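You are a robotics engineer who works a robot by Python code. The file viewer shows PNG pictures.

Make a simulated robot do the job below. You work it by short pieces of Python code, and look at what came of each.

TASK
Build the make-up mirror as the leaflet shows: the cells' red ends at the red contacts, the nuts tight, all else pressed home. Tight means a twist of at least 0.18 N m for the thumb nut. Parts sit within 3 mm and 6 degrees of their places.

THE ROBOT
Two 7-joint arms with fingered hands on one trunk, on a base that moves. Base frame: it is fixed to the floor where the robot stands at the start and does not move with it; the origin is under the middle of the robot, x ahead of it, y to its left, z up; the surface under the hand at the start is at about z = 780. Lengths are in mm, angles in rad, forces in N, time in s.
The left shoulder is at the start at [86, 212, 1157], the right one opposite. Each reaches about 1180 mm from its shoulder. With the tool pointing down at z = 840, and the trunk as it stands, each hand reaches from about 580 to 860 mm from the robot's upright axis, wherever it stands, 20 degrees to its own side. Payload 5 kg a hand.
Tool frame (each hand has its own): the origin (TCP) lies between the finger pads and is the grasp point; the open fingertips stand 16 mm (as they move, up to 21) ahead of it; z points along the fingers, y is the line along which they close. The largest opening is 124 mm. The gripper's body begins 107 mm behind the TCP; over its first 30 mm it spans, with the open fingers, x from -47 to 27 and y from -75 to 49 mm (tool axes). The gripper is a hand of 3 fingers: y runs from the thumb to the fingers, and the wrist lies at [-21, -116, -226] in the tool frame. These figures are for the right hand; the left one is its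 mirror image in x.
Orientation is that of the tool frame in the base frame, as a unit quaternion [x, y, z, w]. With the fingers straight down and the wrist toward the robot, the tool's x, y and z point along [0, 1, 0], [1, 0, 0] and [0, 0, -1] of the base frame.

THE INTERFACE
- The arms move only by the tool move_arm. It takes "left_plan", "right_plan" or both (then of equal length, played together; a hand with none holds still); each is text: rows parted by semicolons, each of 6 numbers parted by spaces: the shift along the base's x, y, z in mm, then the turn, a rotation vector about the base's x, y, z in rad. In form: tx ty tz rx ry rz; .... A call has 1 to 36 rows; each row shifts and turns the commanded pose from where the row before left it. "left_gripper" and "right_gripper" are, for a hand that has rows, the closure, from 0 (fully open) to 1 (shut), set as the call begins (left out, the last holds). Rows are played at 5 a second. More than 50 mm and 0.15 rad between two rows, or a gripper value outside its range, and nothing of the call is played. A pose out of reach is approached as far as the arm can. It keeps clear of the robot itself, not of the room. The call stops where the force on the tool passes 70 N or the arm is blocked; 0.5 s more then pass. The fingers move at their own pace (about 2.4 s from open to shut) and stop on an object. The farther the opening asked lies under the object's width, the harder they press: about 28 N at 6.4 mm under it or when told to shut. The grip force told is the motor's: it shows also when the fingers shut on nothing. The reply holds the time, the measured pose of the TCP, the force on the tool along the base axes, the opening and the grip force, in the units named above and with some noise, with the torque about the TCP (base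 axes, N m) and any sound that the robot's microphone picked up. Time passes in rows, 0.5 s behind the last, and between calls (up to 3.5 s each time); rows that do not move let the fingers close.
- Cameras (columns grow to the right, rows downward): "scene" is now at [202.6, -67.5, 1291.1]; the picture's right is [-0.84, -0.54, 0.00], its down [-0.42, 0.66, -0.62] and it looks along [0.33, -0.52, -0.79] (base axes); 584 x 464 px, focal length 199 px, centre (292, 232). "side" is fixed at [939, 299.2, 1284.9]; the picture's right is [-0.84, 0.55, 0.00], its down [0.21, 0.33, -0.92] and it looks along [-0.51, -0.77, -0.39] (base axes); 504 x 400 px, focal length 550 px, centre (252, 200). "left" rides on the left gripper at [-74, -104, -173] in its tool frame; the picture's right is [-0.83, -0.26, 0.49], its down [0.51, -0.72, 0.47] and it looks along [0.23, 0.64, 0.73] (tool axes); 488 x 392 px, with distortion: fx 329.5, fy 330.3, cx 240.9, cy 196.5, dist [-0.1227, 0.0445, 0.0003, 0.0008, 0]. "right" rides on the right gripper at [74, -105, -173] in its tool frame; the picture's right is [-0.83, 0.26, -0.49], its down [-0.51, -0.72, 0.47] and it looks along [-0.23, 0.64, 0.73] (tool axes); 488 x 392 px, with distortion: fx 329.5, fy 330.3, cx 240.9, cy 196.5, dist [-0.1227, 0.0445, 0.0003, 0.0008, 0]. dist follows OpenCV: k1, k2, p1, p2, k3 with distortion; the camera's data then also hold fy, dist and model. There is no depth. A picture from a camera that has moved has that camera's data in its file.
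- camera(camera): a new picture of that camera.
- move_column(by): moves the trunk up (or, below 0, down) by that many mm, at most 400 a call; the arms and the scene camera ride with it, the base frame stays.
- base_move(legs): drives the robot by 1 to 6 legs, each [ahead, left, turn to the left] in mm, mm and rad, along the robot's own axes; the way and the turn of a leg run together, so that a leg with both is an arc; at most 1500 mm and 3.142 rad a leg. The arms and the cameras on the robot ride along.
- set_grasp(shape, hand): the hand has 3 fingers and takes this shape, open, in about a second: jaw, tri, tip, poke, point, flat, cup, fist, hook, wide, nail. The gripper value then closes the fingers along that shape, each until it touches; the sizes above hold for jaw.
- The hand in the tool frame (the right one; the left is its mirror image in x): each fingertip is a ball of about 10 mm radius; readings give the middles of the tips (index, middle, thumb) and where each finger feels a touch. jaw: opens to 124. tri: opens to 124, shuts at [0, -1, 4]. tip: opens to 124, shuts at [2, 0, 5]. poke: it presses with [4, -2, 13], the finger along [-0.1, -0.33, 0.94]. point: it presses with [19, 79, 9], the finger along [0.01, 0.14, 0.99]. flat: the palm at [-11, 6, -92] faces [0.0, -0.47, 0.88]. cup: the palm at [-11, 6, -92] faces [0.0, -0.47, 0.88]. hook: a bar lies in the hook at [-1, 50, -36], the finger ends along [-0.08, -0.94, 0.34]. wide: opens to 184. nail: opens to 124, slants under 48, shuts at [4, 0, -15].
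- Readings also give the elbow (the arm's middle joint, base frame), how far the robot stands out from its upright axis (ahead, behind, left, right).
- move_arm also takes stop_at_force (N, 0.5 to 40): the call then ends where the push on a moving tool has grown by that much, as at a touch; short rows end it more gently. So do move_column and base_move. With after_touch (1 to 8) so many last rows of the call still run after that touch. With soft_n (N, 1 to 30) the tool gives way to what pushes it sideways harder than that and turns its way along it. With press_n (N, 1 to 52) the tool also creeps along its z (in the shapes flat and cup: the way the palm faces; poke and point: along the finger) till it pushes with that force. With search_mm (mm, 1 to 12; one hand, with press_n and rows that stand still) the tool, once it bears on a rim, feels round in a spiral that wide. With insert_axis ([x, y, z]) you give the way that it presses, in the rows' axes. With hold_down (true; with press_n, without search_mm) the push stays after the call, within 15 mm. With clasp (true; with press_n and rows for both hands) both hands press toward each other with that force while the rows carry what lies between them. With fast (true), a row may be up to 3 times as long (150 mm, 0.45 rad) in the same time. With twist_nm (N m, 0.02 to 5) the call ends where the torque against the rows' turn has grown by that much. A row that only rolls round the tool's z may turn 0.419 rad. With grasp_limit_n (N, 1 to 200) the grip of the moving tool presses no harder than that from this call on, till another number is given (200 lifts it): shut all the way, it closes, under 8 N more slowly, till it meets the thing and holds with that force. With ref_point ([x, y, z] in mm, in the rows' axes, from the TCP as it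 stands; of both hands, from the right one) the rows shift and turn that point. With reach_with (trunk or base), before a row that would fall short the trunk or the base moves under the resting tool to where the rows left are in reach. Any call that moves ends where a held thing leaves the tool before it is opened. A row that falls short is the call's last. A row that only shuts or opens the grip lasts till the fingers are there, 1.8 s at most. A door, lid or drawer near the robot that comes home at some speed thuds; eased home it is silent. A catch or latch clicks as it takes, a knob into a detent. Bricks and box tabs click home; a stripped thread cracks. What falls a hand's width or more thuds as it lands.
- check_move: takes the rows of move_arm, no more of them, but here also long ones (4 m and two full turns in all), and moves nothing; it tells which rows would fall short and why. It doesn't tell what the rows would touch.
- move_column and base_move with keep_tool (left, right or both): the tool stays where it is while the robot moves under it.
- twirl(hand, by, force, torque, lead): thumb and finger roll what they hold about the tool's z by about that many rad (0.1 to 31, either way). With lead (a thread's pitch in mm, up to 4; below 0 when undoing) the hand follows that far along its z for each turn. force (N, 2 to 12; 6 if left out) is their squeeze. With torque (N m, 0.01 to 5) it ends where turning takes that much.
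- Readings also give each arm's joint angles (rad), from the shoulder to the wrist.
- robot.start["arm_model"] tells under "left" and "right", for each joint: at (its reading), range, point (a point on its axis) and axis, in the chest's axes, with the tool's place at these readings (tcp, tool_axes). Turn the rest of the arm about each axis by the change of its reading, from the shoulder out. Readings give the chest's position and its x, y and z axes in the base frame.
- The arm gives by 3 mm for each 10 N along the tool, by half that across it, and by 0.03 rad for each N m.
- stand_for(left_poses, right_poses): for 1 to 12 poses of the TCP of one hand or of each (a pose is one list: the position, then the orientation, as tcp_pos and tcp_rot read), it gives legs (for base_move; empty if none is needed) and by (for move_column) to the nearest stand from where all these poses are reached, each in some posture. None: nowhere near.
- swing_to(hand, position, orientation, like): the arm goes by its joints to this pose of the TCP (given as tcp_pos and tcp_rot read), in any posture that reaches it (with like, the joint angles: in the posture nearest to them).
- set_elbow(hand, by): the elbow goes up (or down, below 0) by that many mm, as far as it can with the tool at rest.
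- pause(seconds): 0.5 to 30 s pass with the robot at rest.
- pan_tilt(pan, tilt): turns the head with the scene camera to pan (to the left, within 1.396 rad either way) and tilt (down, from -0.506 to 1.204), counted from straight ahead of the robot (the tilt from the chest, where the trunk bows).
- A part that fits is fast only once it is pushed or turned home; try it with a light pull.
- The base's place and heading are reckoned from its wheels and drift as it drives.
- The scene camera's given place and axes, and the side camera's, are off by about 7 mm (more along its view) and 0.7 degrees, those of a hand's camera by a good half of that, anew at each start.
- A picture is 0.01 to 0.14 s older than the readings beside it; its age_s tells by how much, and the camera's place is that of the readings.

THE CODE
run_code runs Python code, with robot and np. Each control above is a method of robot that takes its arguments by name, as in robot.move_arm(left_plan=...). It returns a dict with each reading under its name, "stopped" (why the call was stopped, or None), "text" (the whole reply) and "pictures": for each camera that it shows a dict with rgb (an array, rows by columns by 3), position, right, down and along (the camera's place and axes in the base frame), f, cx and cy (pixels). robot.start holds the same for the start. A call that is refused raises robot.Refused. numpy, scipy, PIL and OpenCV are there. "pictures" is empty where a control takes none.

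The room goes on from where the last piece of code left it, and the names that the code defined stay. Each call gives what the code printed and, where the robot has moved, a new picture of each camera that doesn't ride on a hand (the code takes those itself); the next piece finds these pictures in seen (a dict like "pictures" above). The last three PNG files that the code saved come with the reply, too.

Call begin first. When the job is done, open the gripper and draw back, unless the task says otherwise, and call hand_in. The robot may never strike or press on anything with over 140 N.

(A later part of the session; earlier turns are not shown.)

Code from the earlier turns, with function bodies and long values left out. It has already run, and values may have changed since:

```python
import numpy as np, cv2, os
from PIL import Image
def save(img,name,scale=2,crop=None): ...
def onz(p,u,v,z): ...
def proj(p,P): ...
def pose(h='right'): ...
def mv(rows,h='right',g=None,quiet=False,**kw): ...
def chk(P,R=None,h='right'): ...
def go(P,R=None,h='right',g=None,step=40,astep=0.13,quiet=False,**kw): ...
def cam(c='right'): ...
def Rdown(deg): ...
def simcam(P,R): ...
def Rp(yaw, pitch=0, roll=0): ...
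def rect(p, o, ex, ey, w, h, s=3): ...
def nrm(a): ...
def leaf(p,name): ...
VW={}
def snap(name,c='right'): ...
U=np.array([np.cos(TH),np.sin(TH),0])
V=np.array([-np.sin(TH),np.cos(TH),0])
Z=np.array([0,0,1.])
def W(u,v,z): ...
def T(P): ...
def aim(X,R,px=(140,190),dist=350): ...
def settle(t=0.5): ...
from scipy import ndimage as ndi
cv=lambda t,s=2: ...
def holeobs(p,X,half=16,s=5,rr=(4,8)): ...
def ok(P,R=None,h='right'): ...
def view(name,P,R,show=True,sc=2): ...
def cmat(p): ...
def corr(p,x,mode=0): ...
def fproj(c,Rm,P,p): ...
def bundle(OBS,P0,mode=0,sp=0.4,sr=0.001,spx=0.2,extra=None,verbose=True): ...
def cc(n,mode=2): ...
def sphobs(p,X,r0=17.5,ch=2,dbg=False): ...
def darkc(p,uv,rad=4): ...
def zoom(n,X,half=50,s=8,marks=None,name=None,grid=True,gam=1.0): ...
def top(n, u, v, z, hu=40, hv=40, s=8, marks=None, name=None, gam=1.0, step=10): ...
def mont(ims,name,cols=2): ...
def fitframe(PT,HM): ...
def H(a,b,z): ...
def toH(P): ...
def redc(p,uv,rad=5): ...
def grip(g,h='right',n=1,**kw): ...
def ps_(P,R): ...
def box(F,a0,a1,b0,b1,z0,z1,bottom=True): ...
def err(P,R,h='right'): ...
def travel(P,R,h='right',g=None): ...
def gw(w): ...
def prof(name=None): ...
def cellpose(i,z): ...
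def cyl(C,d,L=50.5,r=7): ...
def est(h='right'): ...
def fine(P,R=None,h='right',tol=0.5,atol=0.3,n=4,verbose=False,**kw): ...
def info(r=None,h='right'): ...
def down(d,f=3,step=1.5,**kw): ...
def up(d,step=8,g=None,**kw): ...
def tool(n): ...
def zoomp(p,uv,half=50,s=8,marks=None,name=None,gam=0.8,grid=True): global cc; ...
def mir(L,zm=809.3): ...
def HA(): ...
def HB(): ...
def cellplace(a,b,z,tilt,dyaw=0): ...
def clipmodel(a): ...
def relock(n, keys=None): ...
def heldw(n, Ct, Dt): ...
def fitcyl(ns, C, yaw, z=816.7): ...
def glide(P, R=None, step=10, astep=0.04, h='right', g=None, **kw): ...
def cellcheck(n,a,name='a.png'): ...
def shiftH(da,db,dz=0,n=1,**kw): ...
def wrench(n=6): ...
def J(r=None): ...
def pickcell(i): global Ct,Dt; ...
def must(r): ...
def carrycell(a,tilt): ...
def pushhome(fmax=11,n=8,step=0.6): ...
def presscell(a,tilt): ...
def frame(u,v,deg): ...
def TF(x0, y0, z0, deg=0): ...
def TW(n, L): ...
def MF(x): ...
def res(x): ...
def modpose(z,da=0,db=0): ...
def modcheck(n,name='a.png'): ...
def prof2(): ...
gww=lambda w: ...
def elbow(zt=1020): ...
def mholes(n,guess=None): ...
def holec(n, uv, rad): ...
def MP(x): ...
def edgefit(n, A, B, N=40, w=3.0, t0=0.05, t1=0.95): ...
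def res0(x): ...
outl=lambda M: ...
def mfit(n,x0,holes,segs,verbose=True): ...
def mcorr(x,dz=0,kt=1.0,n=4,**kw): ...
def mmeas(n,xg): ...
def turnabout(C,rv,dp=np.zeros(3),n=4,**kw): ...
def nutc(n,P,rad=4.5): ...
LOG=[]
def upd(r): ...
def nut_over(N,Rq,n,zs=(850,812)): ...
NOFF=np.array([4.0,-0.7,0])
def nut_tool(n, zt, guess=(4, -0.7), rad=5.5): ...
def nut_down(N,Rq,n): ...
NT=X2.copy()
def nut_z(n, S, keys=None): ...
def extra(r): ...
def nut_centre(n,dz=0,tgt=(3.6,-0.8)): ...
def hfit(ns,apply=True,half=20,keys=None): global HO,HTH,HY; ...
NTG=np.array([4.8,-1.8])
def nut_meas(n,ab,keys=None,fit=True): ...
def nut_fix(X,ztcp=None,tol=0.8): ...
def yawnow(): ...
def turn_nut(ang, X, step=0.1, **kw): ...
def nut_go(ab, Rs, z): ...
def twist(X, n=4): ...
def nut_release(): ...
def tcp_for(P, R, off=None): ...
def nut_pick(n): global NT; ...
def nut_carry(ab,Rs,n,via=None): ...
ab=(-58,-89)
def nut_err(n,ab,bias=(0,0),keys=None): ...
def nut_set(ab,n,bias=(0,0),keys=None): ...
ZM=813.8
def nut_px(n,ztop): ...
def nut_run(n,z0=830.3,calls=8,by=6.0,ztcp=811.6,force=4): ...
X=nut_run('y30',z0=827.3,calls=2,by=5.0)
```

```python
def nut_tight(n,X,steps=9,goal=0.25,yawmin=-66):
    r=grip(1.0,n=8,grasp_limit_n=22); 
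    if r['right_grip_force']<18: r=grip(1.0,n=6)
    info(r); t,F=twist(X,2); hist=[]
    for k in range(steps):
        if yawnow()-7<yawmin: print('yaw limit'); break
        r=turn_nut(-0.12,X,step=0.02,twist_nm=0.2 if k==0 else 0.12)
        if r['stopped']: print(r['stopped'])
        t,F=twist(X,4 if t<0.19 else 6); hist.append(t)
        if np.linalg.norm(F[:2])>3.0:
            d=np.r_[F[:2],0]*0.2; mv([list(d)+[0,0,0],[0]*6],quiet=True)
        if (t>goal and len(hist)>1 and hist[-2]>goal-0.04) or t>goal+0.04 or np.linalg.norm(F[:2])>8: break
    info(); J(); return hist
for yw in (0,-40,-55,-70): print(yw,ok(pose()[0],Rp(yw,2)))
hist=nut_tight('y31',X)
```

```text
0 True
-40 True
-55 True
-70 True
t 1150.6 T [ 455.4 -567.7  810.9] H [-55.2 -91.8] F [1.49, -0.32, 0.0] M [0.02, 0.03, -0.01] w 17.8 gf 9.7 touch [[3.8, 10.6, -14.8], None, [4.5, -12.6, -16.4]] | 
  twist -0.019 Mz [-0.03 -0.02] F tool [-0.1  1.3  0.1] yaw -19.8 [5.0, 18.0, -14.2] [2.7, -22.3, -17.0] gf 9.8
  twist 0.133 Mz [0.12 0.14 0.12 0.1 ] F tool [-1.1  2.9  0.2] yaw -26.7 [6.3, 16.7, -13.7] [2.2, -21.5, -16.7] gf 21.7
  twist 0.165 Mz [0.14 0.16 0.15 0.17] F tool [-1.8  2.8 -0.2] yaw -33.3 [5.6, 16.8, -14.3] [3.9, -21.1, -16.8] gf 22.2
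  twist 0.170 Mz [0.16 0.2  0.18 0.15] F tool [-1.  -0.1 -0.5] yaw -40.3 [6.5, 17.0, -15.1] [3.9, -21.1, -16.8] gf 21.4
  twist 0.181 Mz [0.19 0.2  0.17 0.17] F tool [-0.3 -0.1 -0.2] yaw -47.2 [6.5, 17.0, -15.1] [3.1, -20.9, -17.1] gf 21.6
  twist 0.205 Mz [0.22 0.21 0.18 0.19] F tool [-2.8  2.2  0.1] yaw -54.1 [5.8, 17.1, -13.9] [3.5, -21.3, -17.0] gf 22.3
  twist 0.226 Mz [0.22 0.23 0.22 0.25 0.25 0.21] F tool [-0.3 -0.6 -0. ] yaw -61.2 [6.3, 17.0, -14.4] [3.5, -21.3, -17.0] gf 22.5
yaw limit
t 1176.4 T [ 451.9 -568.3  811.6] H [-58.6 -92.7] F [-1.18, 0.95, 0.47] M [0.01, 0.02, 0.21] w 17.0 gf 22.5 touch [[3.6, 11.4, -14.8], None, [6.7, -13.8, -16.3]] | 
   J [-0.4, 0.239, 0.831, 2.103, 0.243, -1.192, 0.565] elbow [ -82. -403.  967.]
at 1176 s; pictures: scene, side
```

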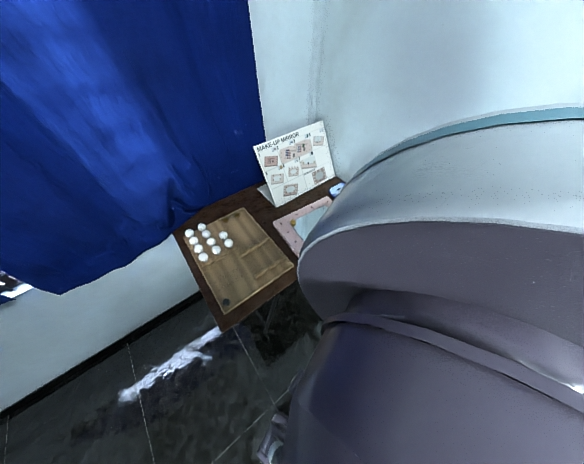

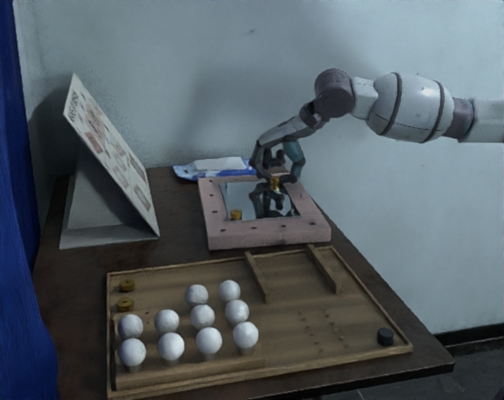

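```python
def nut_regrip(n,X,yw):
    grip(gw(38),n=2); must(up(2.0,step=1))
    r=turn_nut(np.radians(yw-yawnow()),X,step=0.06,stop_at_force=5); info(r)
    X=nut_px(n,827.0)
    for i in range(2):
        if np.linalg.norm(X[:2]-NTG)>1.3 or abs(est()[0][2]-811.2)>0.9:
            nut_fix(X,811.2,0.5); X=nut_px(n,827.0)
    return X
X=nut_regrip('y32',X,-20); hfit('y32',apply=False)
hist=nut_tight('y32',X,steps=4,goal=0.25)
```

```text
t 1178.8 T [ 451.2 -569.1  812.4] H [-59.3 -93.5] F [-0.4, 0.2, -0.3] M [0.01, -0.03, 0.05] w 38.1 gf 0.0 touch None | 
t 1181.8 T [ 456.3 -568.6  813.6] H [-54.2 -92.7] F [0.2, -0.3, -0.8] M [-0.02, -0.01, 0.02] w 38.1 gf 0.1 touch None | 
  nut in tool [  6.3  -1.2 -13.1] [244.4 246.1]
t 1183.3 T [ 455.8 -566.3  811.6] H [-54.9 -90.4] F [0.27, 0.07, -0.06] M [0.01, -0.03, 0.02] w 38.1 gf 0.0 touch None | 
  nut in tool [  3.9  -1.4 -15. ] [249.  247.1]
hfit ['L2', 'B1', 'B2'] moved [1.9 1.8] -0.13 | from start [ 3.8 -7.2] -2.1 max res 0.41
t 1186.6 T [ 455.6 -566.3  811.4] H [-55.1 -90.4] F [-0.09, 0.52, -0.04] M [-0.02, -0.05, 0.05] w 17.3 gf 22.4 touch [[3.5, 11.5, -15.1], None, [4.3, -14.9, -17.4]] | 
  twist 0.032 Mz [0.02 0.05] F tool [ 0.2 -0.9 -0.2] yaw -19.6 [5.6, 17.0, -15.7] [2.1, -21.7, -17.4] gf 22.0
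  twist 0.132 Mz [0.15 0.09 0.13 0.16] F tool [ 0.6 -0.5  0.1] yaw -26.1 [4.8, 16.9, -14.3] [2.1, -21.7, -17.4] gf 22.3
  twist 0.059 Mz [0.04 0.09 0.03 0.05] F tool [2.9 0.3 0.1] yaw -33.3 [5.1, 17.2, -15.6] [4.0, -22.3, -17.2] gf 22.1
  twist 0.041 Mz [ 0.07  0.03  0.08 -0.01] F tool [ 0.2 -0.4 -0. ] yaw -40.2 [5.1, 17.2, -15.6] [3.1, -20.6, -16.8] gf 21.8
  twist 0.097 Mz [0.08 0.11 0.09 0.13] F tool [ 1.9 -2.5 -0.2] yaw -47.0 [4.8, 17.2, -15.1] [2.5, -21.5, -17.5] gf 22.0
t 1203.7 T [ 453.5 -567.9  810.4] H [-57.1 -92.2] F [-0.4, 0.7, 0.1] M [0.0, -0.02, 0.13] w 16.7 gf 22.0 touch [[5.1, 9.7, -14.7], None, [2.8, -14.1, -17.3]] | 
   J [-0.504, 0.318, 0.826, 2.07, 0.457, -1.045, 0.387] elbow [-103. -448. 1006.]
at 1204 s; pictures: scene, side
```

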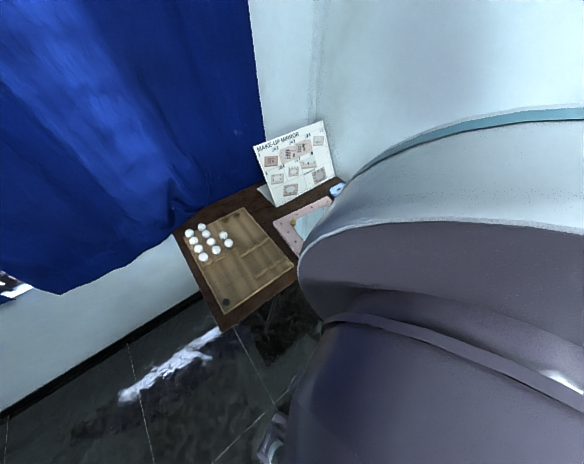

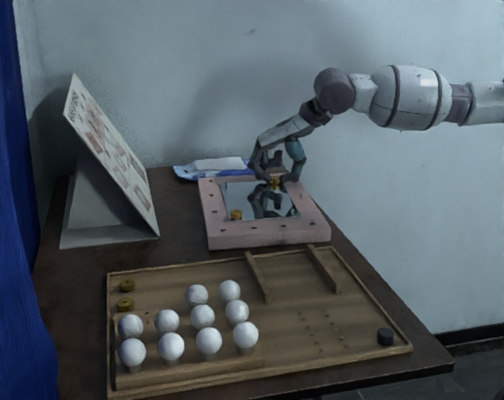

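```python
print(LOG)
def nut_rect(n,ztop=827.0,s=16,h=17):
    p=cc(n); q=tool(n); zt=VW[n]['tcp'][2]-ztop
    uv=holec(n,proj(q,np.array([NTG[0],NTG[1],zt]))[0],6.5); uv=holec(n,uv,5.5)
    C=onz(p,*uv,ztop); im=rect(p,C+h*U+h*V,-V,-U,2*h,2*h,s)
    return im,C
def nut_outline(n,ztop=827.0):
    p=cc(n); im,C=nut_rect(n,ztop)
    ang=np.radians(np.arange(0,360,2.)); rs=np.arange(10,14,0.04)
    P=C+rs[None,:,None]*(np.cos(ang)[:,None,None]*U+np.sin(ang)[:,None,None]*V)
    q=proj(p,P.reshape(-1,3)).reshape(len(ang),len(rs),2).astype(np.float32)
    I=cv2.remap(p['rgb'].astype(np.float32),q[...,0],q[...,1],cv2.INTER_CUBIC)
    G=np.linalg.norm(np.gradient(ndi.gaussian_filter(I,(0.7,5,0)),axis=1),axis=2); j=G.argmax(1)
    return np.degrees(ang),rs[j],G.max(1)
snap('y33')
ims=[]
for n in ['y21','y22','y29','y30','y32','y33']:
    im,C=nut_rect(n); im=np.ascontiguousarray((255*(im/255.)**0.6).astype(np.uint8)); cv2.putText(im,n,(10,20),0,0.7,(255,255,0),2); ims.append(im)
mont(ims,'z1.png',cols=3)
c=Image.new('RGB',(1100,900),'white'); from PIL import ImageDraw; d=ImageDraw.Draw(c)
for i,n in enumerate(['y21','y22','y29','y30','y32','y33']):
    a,r_,g=nut_outline(n); y0=75+150*i; d.text((5,y0-70),n,fill='black')
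    for k in range(0,361,30): d.line([(10+3*k,y0-60),(10+3*k,y0+60)],fill=(220,220,220))
    for aa,rr,gg in zip(a,r_,g):
        if gg>0.5 and abs(rr-12)<1.2: d.ellipse([10+3*aa-2,y0-(rr-12)*55-2,10+3*aa+2,y0-(rr-12)*55+2],fill='blue')
c.save('z2.png')
```

```text
[]
at 1204 s; pictures: z1.png, z2.png
```

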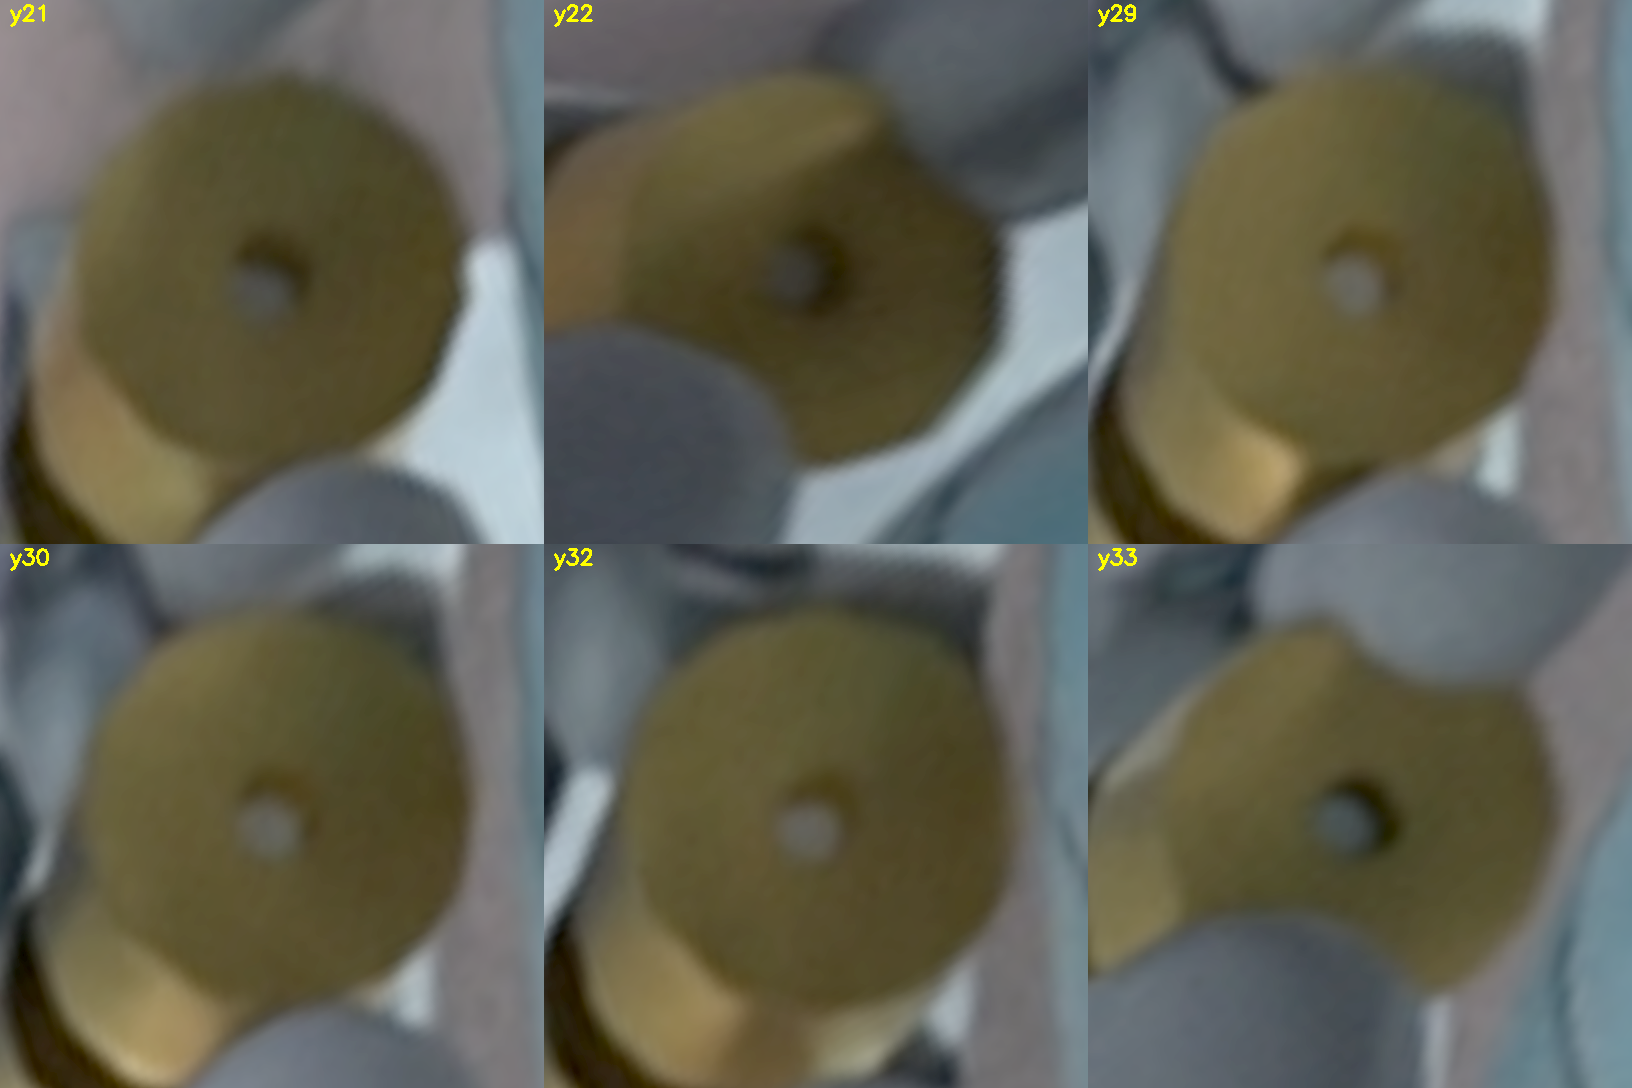

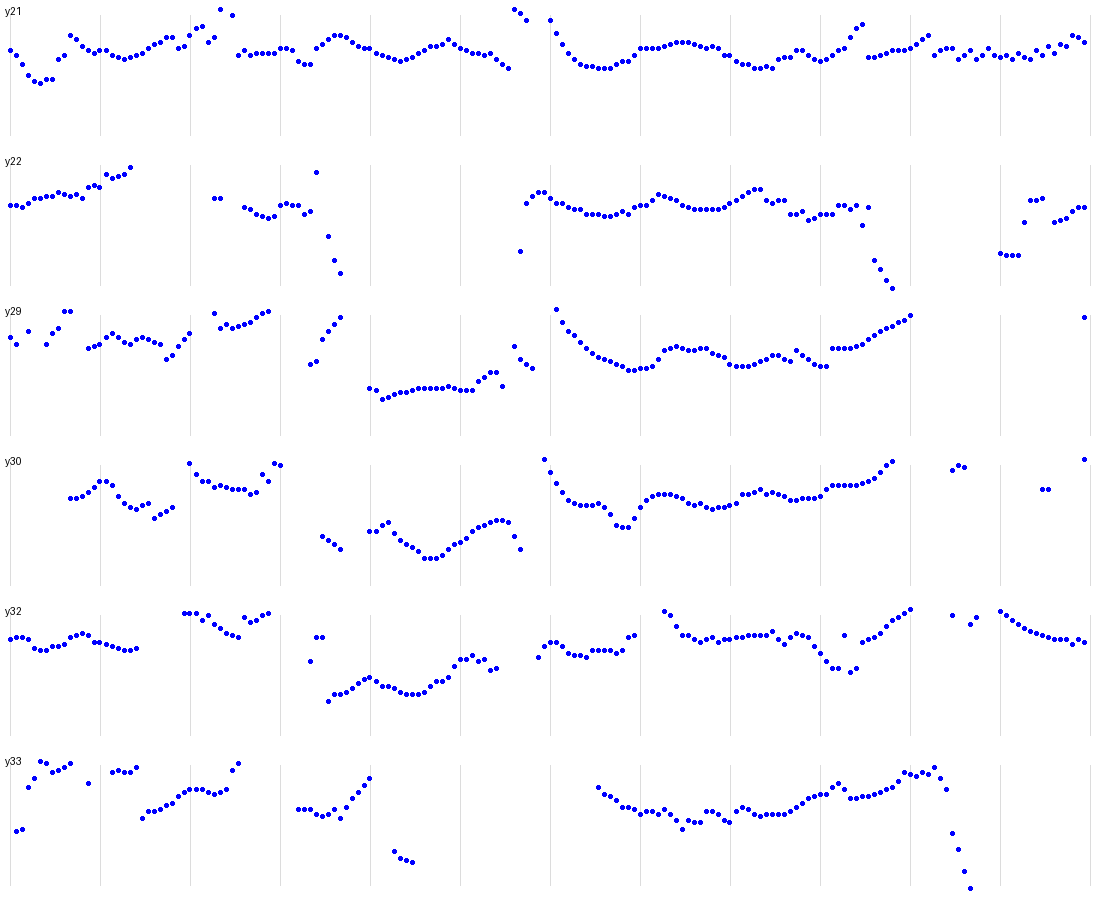

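```python
def snapavg(n,k=6):
    snap(n); acc=VW[n]['rgb'].astype(float)
    for i in range(k-1): acc+=cam('right')['rgb']
    VW[n]['rgb']=(acc/k).round().astype(np.uint8)
def nut_toolrect(n,s=14,h=17):
    q=tool(n); zt=VW[n]['tcp'][2]-827.0
    C=np.array([NTG[0],NTG[1],zt]); im=rect(q,C+np.array([h,h,0]),np.array([-1.,0,0]),np.array([0,-1.,0]),2*h,2*h,s)
    im=np.ascontiguousarray((255*np.clip((im/200.)**0.6,0,1)).astype(np.uint8)); cv2.putText(im,n,(10,20),0,0.7,(255,255,0),2); return im
ims=[]; snapavg('q0'); ims.append(nut_toolrect('q0'))
for k in range(1,6):
    r=turn_nut(-0.07,X,step=0.014,twist_nm=0.14); t,F=twist(X,3); print(r['stopped'],r['right_grip_width'],r['right_touch'])
    snapavg('q%d'%k); ims.append(nut_toolrect('q%d'%k))
    if t>0.27: break
mont(ims,'z1.png',cols=3); J()
```

```text
twist 0.177 Mz [0.16 0.19 0.19] F tool [-1.  -0.3 -0.1] yaw -51.2 [4.8, 17.2, -15.1] [1.2, -21.0, -17.7] gf 21.3
None 16.7 [[5.5, 10.1, -14.3], None, [3.1, -13.6, -17.0]]
  twist 0.210 Mz [0.21 0.22 0.2 ] F tool [ 0.1 -0.1  0.1] yaw -54.8 [4.8, 17.2, -15.1] [1.2, -21.0, -17.7] gf 21.6
None 16.3 [[3.7, 10.6, -14.9], None, [3.6, -13.6, -16.5]]
  twist 0.216 Mz [0.19 0.23 0.23] F tool [-0.2  0.  -0. ] yaw -58.8 [5.2, 15.4, -13.5] [3.7, -21.5, -16.7] gf 22.3
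None 16.2 [[4.1, 9.9, -15.0], None, [3.8, -13.9, -17.3]]
  twist 0.231 Mz [0.21 0.23 0.25] F tool [0.1 0.2 0.1] yaw -62.7 [5.2, 15.4, -13.5] [3.7, -21.5, -16.7] gf 21.6
None 16.2 [[4.1, 9.9, -14.4], None, [4.2, -14.1, -17.0]]
  twist 0.244 Mz [0.23 0.26 0.24] F tool [0.1 0.2 0.1] yaw -67.0 [5.2, 15.4, -13.5] [3.7, -21.5, -16.7] gf 22.5
None 16.2 [[3.7, 9.9, -15.1], None, [4.5, -14.0, -17.3]]
   J [-0.349, 0.211, 0.826, 2.112, 0.154, -1.255, 0.63] elbow [ -68. -385.  954.]
at 1218 s; pictures: scene, side, z1.png
```

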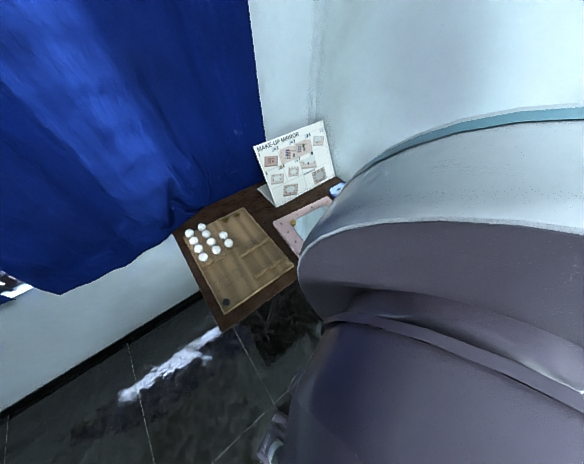

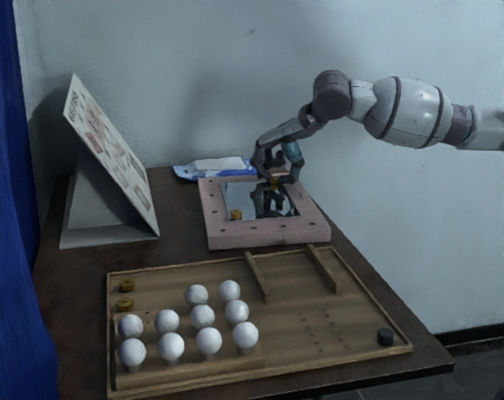

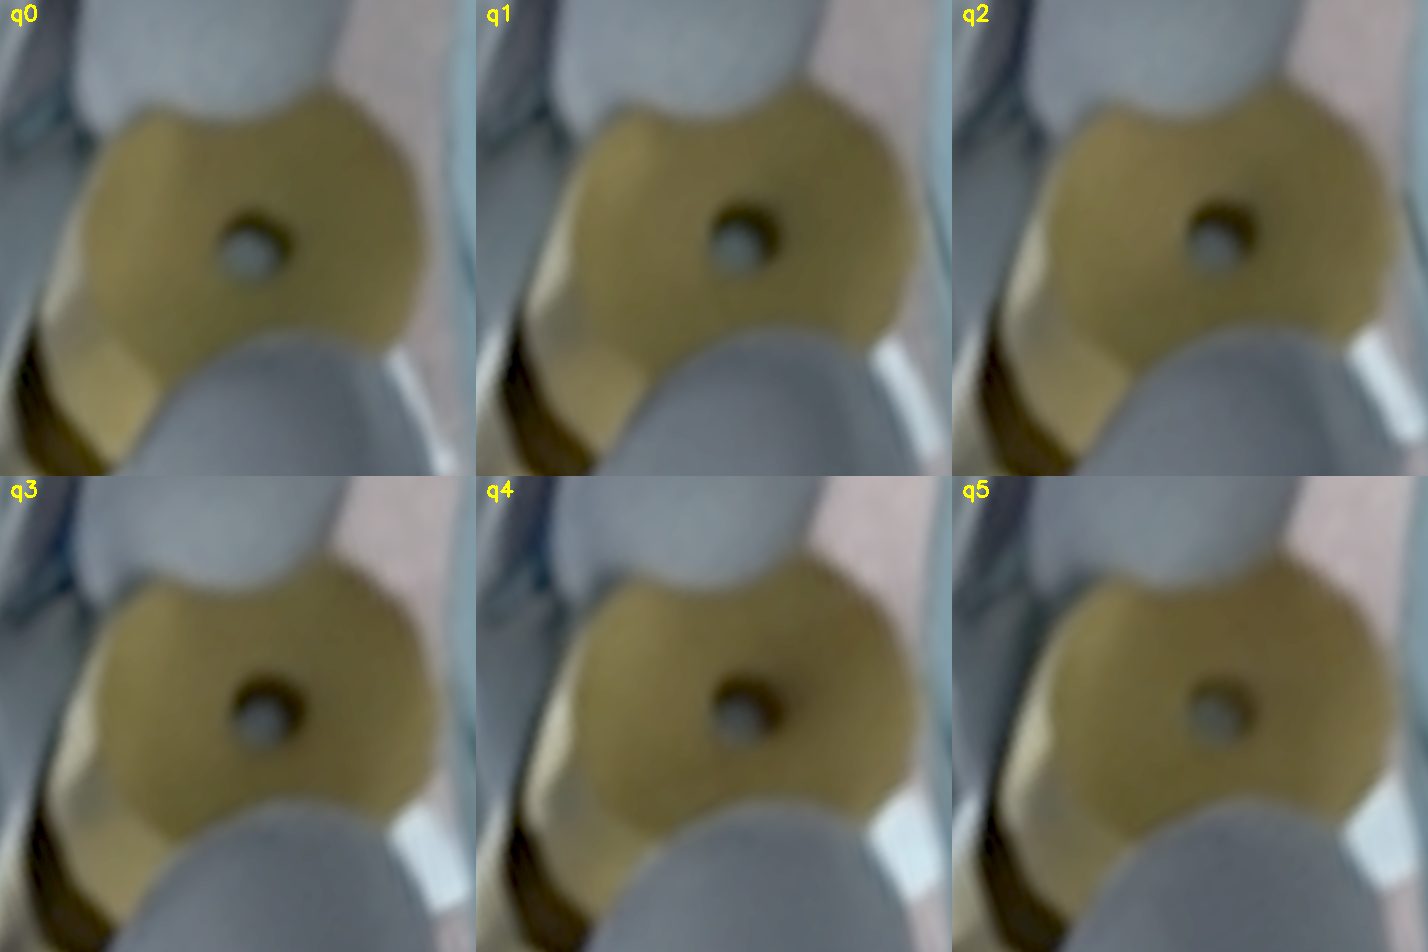

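```python
nut_release()
travel(np.r_[est()[0][:2],890],Rp(-25)); travel(H(0,20,920),Rp(-20)); snap('y34'); hfit('y34'); J()
travel(W(680,-250,910),Rp(-15)); J()
view('y35',W(770,-245,880),Rp(-15),show=False); J()
view('y36',W(790,-200,860),Rp(-15),show=False); J()
a=top('y35',800,-185,791,hu=60,hv=90,s=6,gam=0.7,step=10); b=top('y36',800,-185,791,hu=60,hv=90,s=6,gam=0.7,step=10)
mont([a,b],'z1.png',cols=1); save(VW['y35']['rgb'],'w.png',2)
p=cam('side'); save(p['rgb'],'side.png',2)
```

```text
t 1219.7 T [ 453.1 -565.5  810.5] H [-57.6 -89.8] F [-0.17, 0.08, 0.35] M [-0.02, 0.0, 0.01] w 40.9 gf 0.0 touch None | 
t 1221.0 T [ 451.9 -566.6  820.9] H [-58.7 -91. ] F [0.7, -0.4, -0.3] M [0.04, -0.01, -0.04] w 40.9 gf 0.1 touch None | 
t 1222.2 T [ 453.6 -565.3  871.3] H [-57.2 -89.6] F [-0.5, 0.2, 0.7] M [0.01, -0.01, -0.02] w 40.9 gf 0.0 touch None | 
hfit ['L1', 'L2', 'L3', 'B1'] moved [1.5 1.3] 0.12 | from start [ 3.5 -7.7] -1.85 max res 0.37
   J [-0.494, 0.578, 0.806, 2.222, 0.771, -1.215, 0.197] elbow [ -27. -535. 1047.]
   J [0.105, 0.721, 0.157, 2.072, 0.504, -1.356, 0.469] elbow [ 198. -493.  998.]
y35 [ 768.4 -245.5  880.4] elbow [ 269. -459.  996.] None
   J [0.305, 0.702, 0.035, 1.822, 0.48, -1.281, 0.405] elbow [ 269. -459.  996.]
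y36 [ 791.2 -199.2  859.8] elbow [ 290. -423.  983.] None
   J [0.393, 0.637, -0.056, 1.752, 0.408, -1.267, 0.419] elbow [ 290. -423.  983.]
at 1232 s; pictures: scene, side, z1.png, w.png, side.png
```

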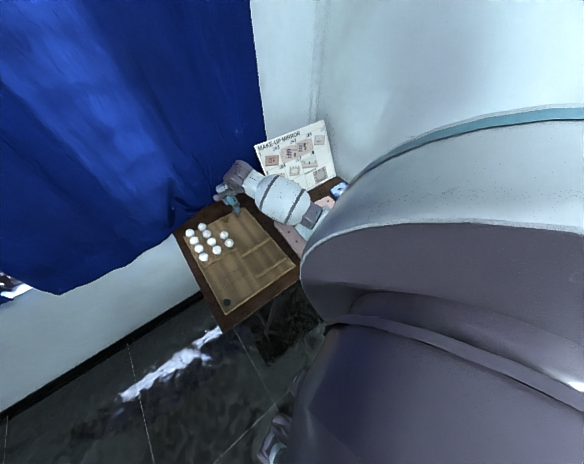

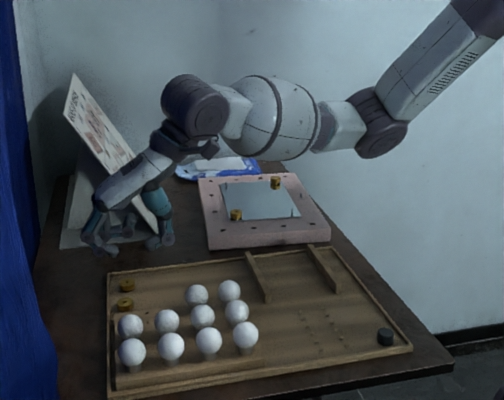

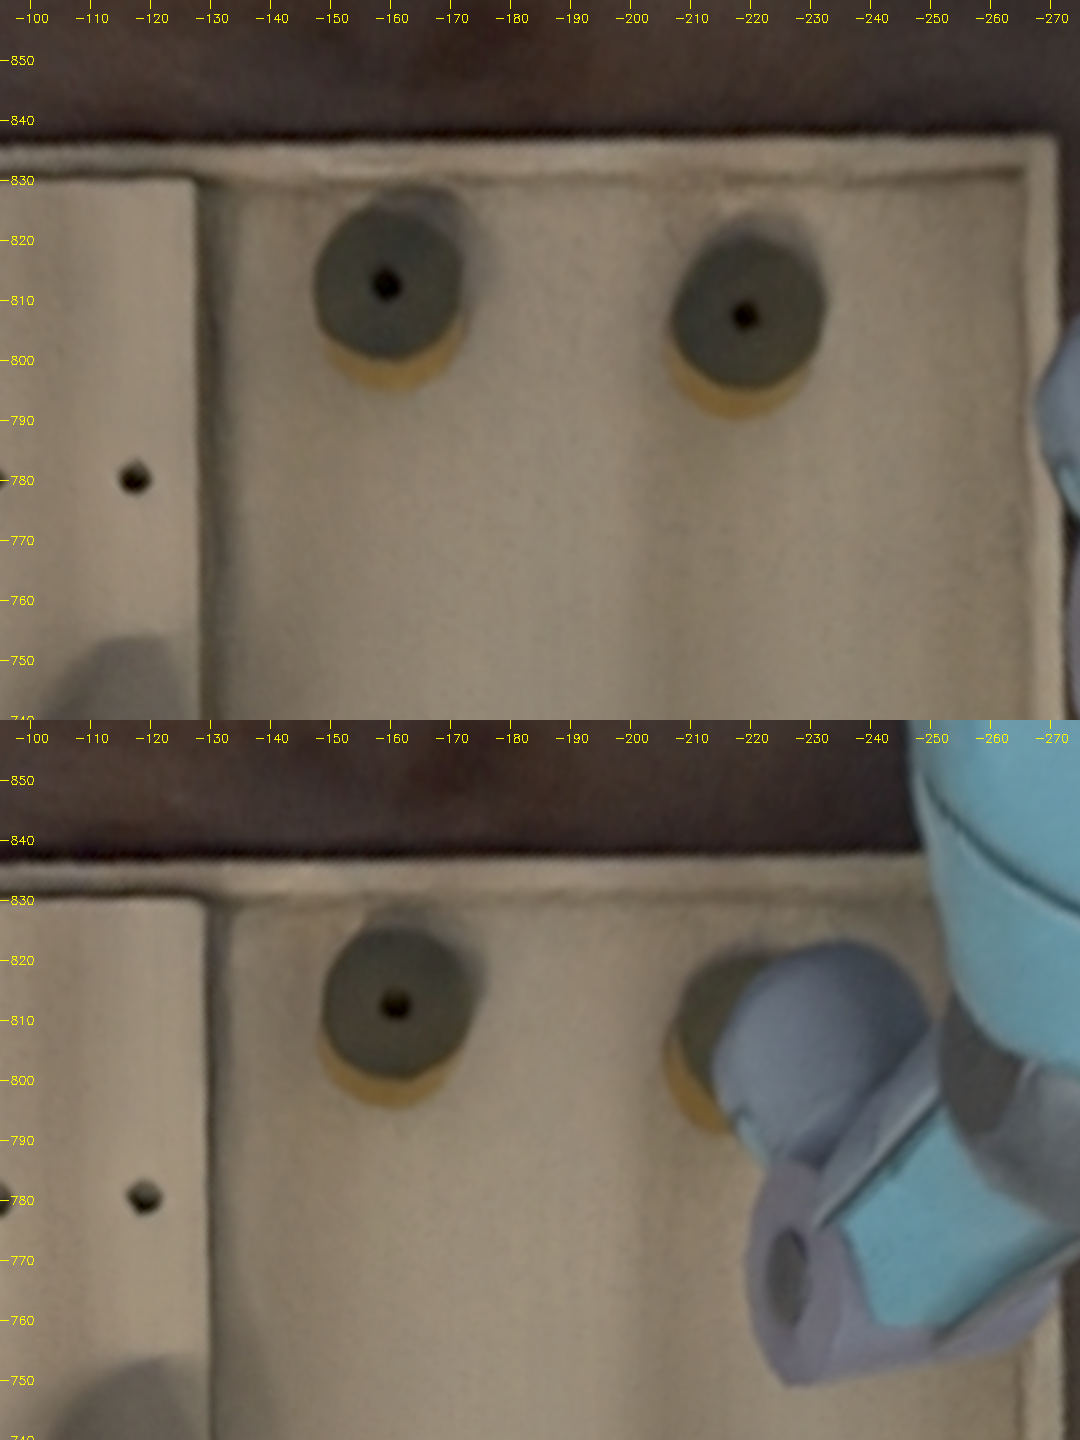

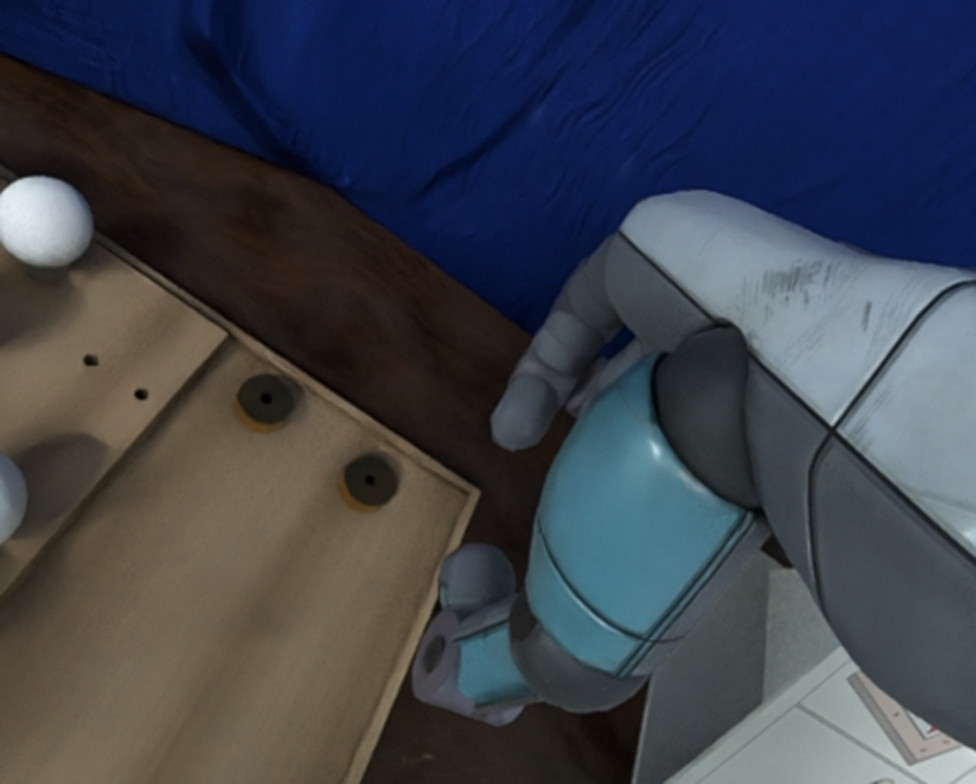

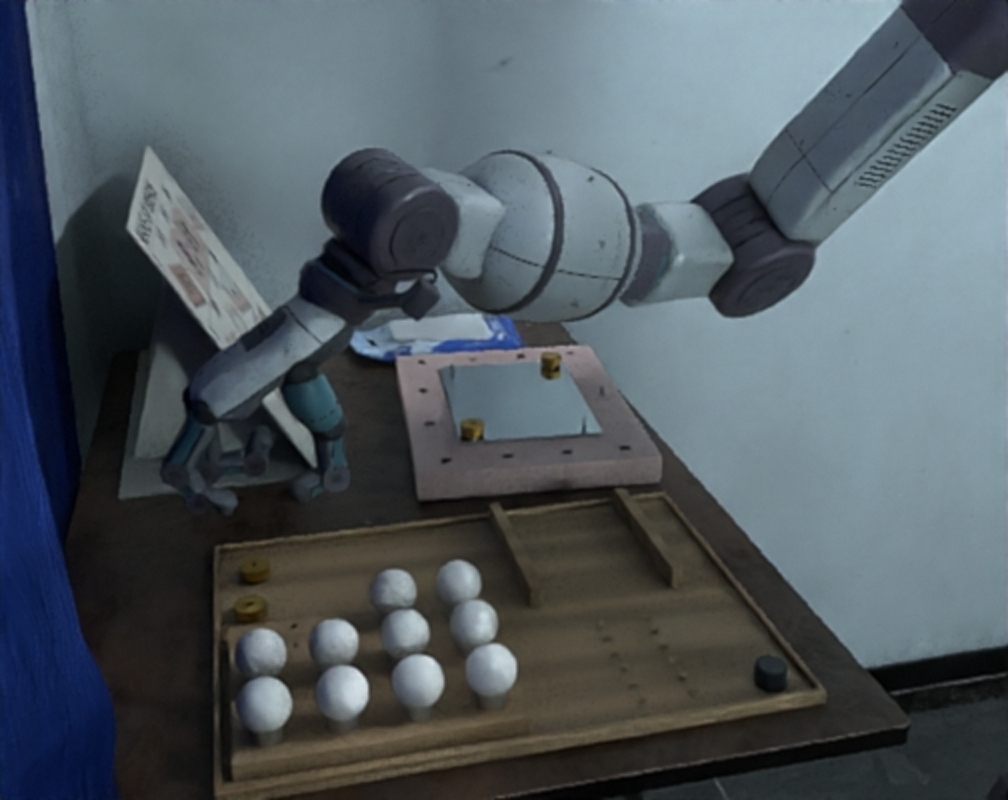

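```python
def nut_drag(N,Ngoal,Rq,n):
    grip(gw(36))
    N=nut_over(N,Rq,n,zs=(850,812))
    must(go(tcp_for(np.r_[N[:2],797],Rq),Rq,step=5,quiet=True,stop_at_force=4)); settle()
    snap(n); X,uv=nut_tool(n,est()[0][2]-797.7); e=X[:2]-NOFF[:2]; print('off',e.round(2))
    if np.linalg.norm(e)>4: raise RuntimeError('off')
    if np.linalg.norm(e)>1: d=pose()[1].apply([e[0],e[1],0]); d[2]=-1; must(mv([list(d)+[0,0,0],[0]*6,[0]*6],quiet=True))
    r=down(14,f=2.8,step=1.0); settle(); info()
    r=mv([[0,0,0.8,0,0,0]]*2+[[0]*6]*2,quiet=True); info(r)
    r=mv([[0]*6]*8,g=gw(15),quiet=True,grasp_limit_n=3.5); info(r); r=settle(); info(r)
    snap(n); X,uv=nut_tool(n,est()[0][2]-797.7); print(X.round(1))
    zoom(n,(244,235),half=60,s=7,name='z2.png',gam=0.7)
    return N
Rq=Rp(-18,2)
N4=nut_drag(W(803.9,-218,797.7),None,Rq,'y37')
```

```text
850 nut [ 803.8 -219.7  797.7] dark [11  8  0]
812 nut [ 804.2 -218.7  797.7] dark [9 4 0]
t 1236.3 T [ 805.5 -220.6  813.2] H [268.5 277.4] F [-0.17, 0.14, 0.03] M [-0.02, -0.02, -0.02] w 35.2 gf 0.1 touch None | 
   J [0.361, 0.611, -0.042, 1.665, 0.351, -1.147, 0.435] elbow [ 275. -415.  977.]
off [1.3  0.41]
t 1242.2 T [ 805.2 -221.7  784.9] H [268.2 276.3] F [-0.7, 0.9, 1.5] M [0.03, -0.05, 0.0] w 35.4 gf 0.0 touch [[8.4, 30.0, -5.1], None, None] | stopped in row 14 (right hand): the force on the tool changed by as much as was asked; the commanded pose now lies on the row's line, as far along as the tool got
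t 1242.7 T [ 805.3 -221.6  785. ] H [268.3 276.3] F [-0.27, 0.24, 1.47] M [-0.01, -0.06, -0.01] w 35.3 gf 0.2 touch [[8.0, 28.3, -4.7], None, None] | 
t 1243.7 T [ 803.8 -223.1  785.7] H [266.9 274.7] F [-0.23, 0.09, 0.15] M [0.01, -0.03, -0.01] w 35.6 gf 0.1 touch None | 
t 1246.1 T [ 803.6 -223.   785.9] H [266.7 274.9] F [-0.06, -0.02, 0.42] M [0.02, 0.0, -0.03] w 18.5 gf 3.9 touch [[4.8, 10.3, -13.3], None, [2.1, -14.7, -13.0]] | 
t 1246.6 T [ 803.6 -223.   785.9] H [266.7 274.9] F [0.19, 0.09, 0.48] M [0.0, 0.02, -0.02] w 18.5 gf 3.1 touch [[5.2, 9.1, -13.3], None, [2.2, -14.2, -13.1]] | 
[  3.8  -1.7 -11.8]
at 1247 s; pictures: scene, side, z1.png, z2.png
```

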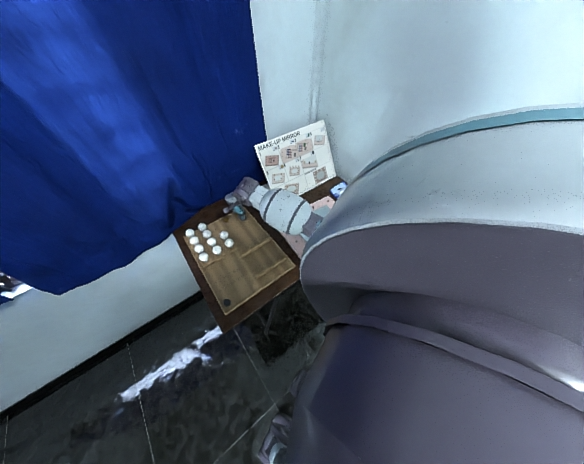

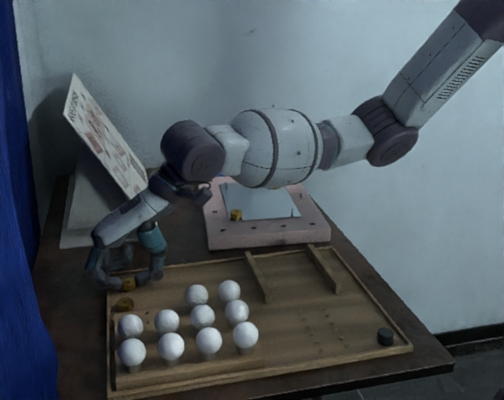

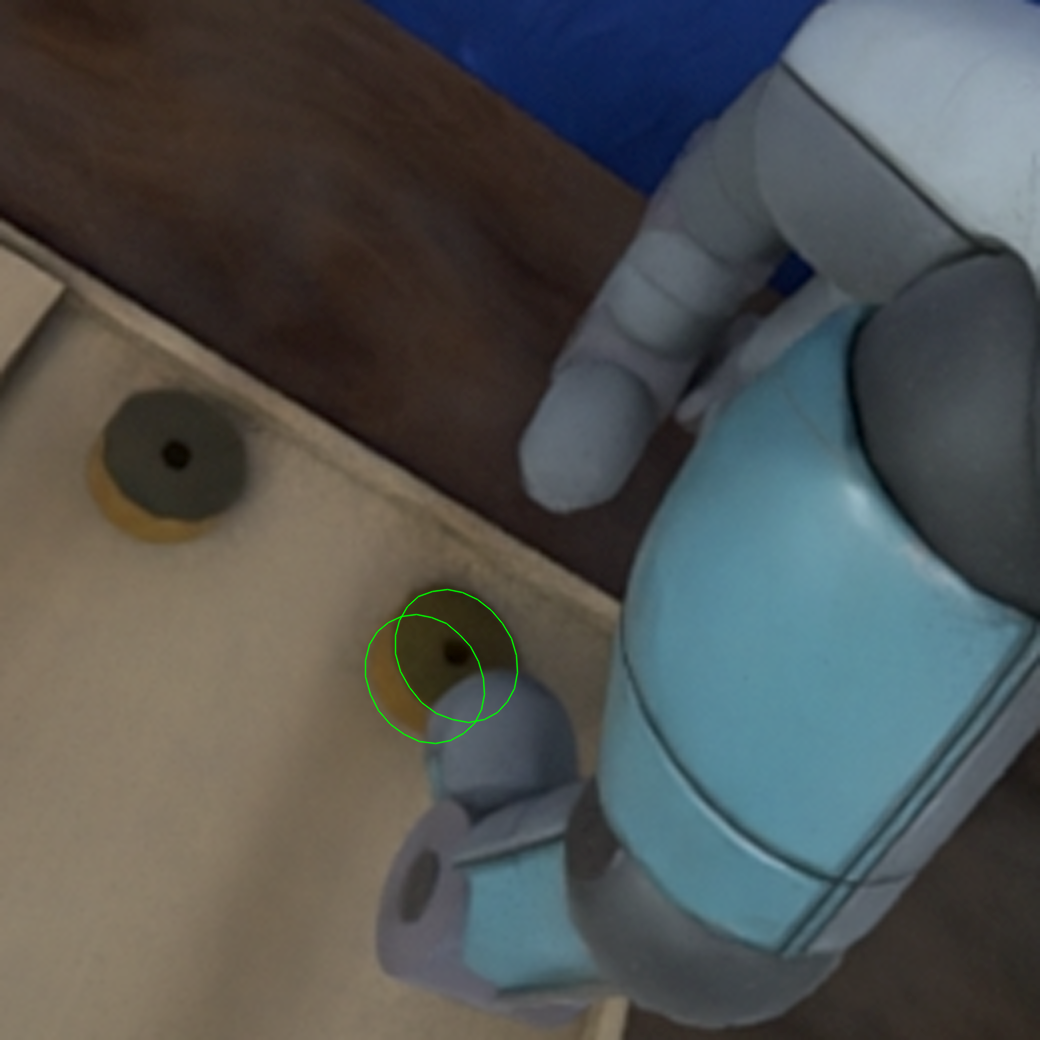

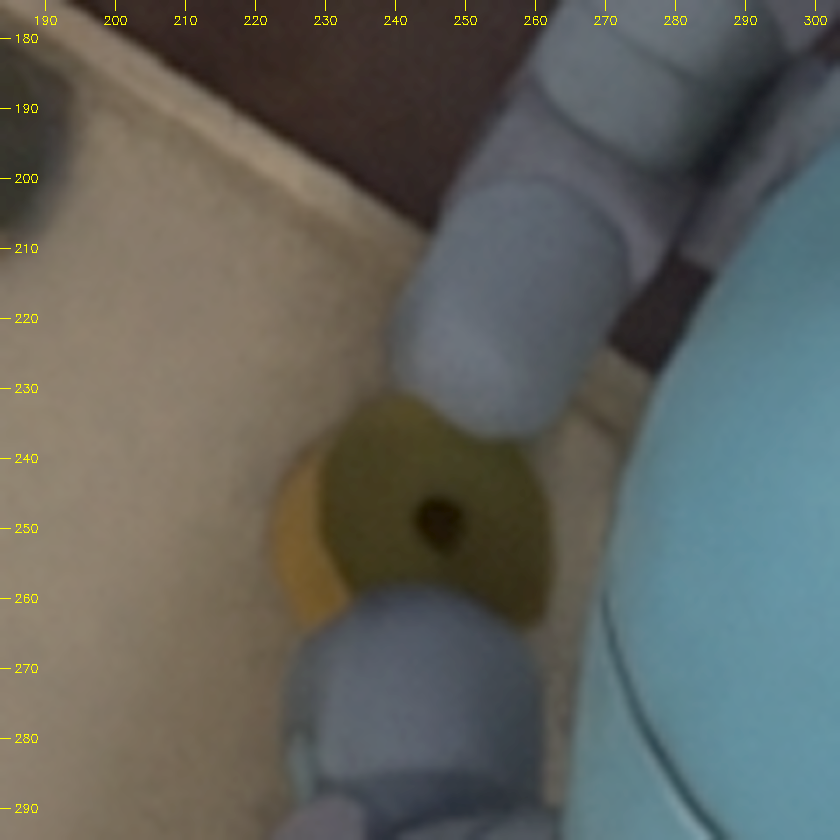

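```python
def nut_slide(du,dv,n):
    d=du*U+dv*V+0.8*Z; k=int(np.linalg.norm(d)/3.5)+1
    r=mv([list(d/k)+[0,0,0]]*k+[[0]*6],quiet=True,stop_at_force=4); info(r)
    grip(gw(37),n=2,grasp_limit_n=30); info(); must(up(10,step=4)); settle()
    snap(n); X,uv=nut_tool(n,est()[0][2]-797.7); N=TW(n,[X])[0]; print('nut at',T(N).round(1),X.round(1)); return N
N4=nut_slide(-55,6,'y38')
nut_down(N4,Rq,'y39')
X,uv=nut_tool('y39',est()[0][2]-797.7)
if np.linalg.norm(X[:2]-NOFF[:2])<2.8 and est()[0][2]<783: nut_pick('y40')
```

```text
t 1250.5 T [ 750.  -216.6  787.8] H [212.8 277.5] F [0.3, 0.7, 0.1] M [0.0, 0.0, -0.01] w 17.9 gf 4.0 touch [[1.9, 9.1, -10.0], None, [-0.6, -14.9, -8.1]] | 
t 1252.1 T [ 750.  -216.6  787.9] H [212.8 277.5] F [-0.11, 0.01, 0.06] M [0.0, 0.01, -0.01] w 37.7 gf 0.0 touch None | 
t 1253.2 T [ 749.  -217.4  797.5] H [211.9 276.7] F [0.4, -0.3, 0.4] M [-0.03, 0.0, -0.01] w 37.7 gf 0.1 touch None | 
nut at [ 748.5 -213.9  797.7] [ 3.2 -0.9  0. ]
off [-0.76 -1.6 ]
off [0.2  0.85]
t 1257.0 T [ 748.6 -217.9  786.1] H [211.5 276.1] F [0.5, -0.2, -0.8] M [-0.04, -0.04, 0.0] w 37.7 gf 0.0 touch None | 
t 1259.7 T [ 748.7 -218.5  781.2] H [211.6 275.5] F [-0.5, -1.0, 2.6] M [0.01, 0.0, 0.01] w 36.5 gf 0.0 touch [[8.7, 23.8, -3.8], None, [3.5, -29.0, -4.9]] | stopped in row 10 (right hand): the force on the tool changed by as much as was asked; the commanded pose now lies on the row's line, as far along as the tool got
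t 1260.2 T [ 748.6 -218.5  781. ] H [211.5 275.5] F [-0.77, -0.25, 2.6] M [0.05, 0.05, 0.05] w 37.7 gf 0.1 touch [None, None, [3.2, -28.6, -4.4]] | 
off [-0.21  1.48] [  3.8   0.8 -16.1] [[4.1, 28.6, -14.6], [-12.6, -4.5, -57.4], [3.4, -28.9, -15.6]]
t 1262.9 T [ 749.6 -219.2  780.5] H [212.6 274.9] F [-0.32, -0.21, 2.33] M [0.03, -0.01, -0.01] w 19.7 gf 4.8 touch [[5.8, 11.4, -12.8], None, [3.5, -15.1, -15.5]] | 
[  3.6  -0.7 -17.1] [251.5 245.3]
t 1264.5 T [ 748.1 -218.8  803.6] H [211.  275.2] F [0.0, 0.3, -0.7] M [0.02, -0.04, 0.0] w 19.7 gf 4.8 touch [[5.0, 9.2, -15.8], None, [3.6, -12.9, -16.7]] | 
t 1265.0 T [ 748.1 -218.6  803.3] H [211.  275.4] F [-0.04, -0.05, -0.44] M [0.0, -0.02, 0.01] w 19.7 gf 5.5 touch [[4.2, 9.2, -14.7], None, [3.5, -12.8, -16.9]] | 
[  3.   -0.6 -17.1] [252.3 245.6]
at 1265 s; pictures: scene, side, z1.png, z2.png
```

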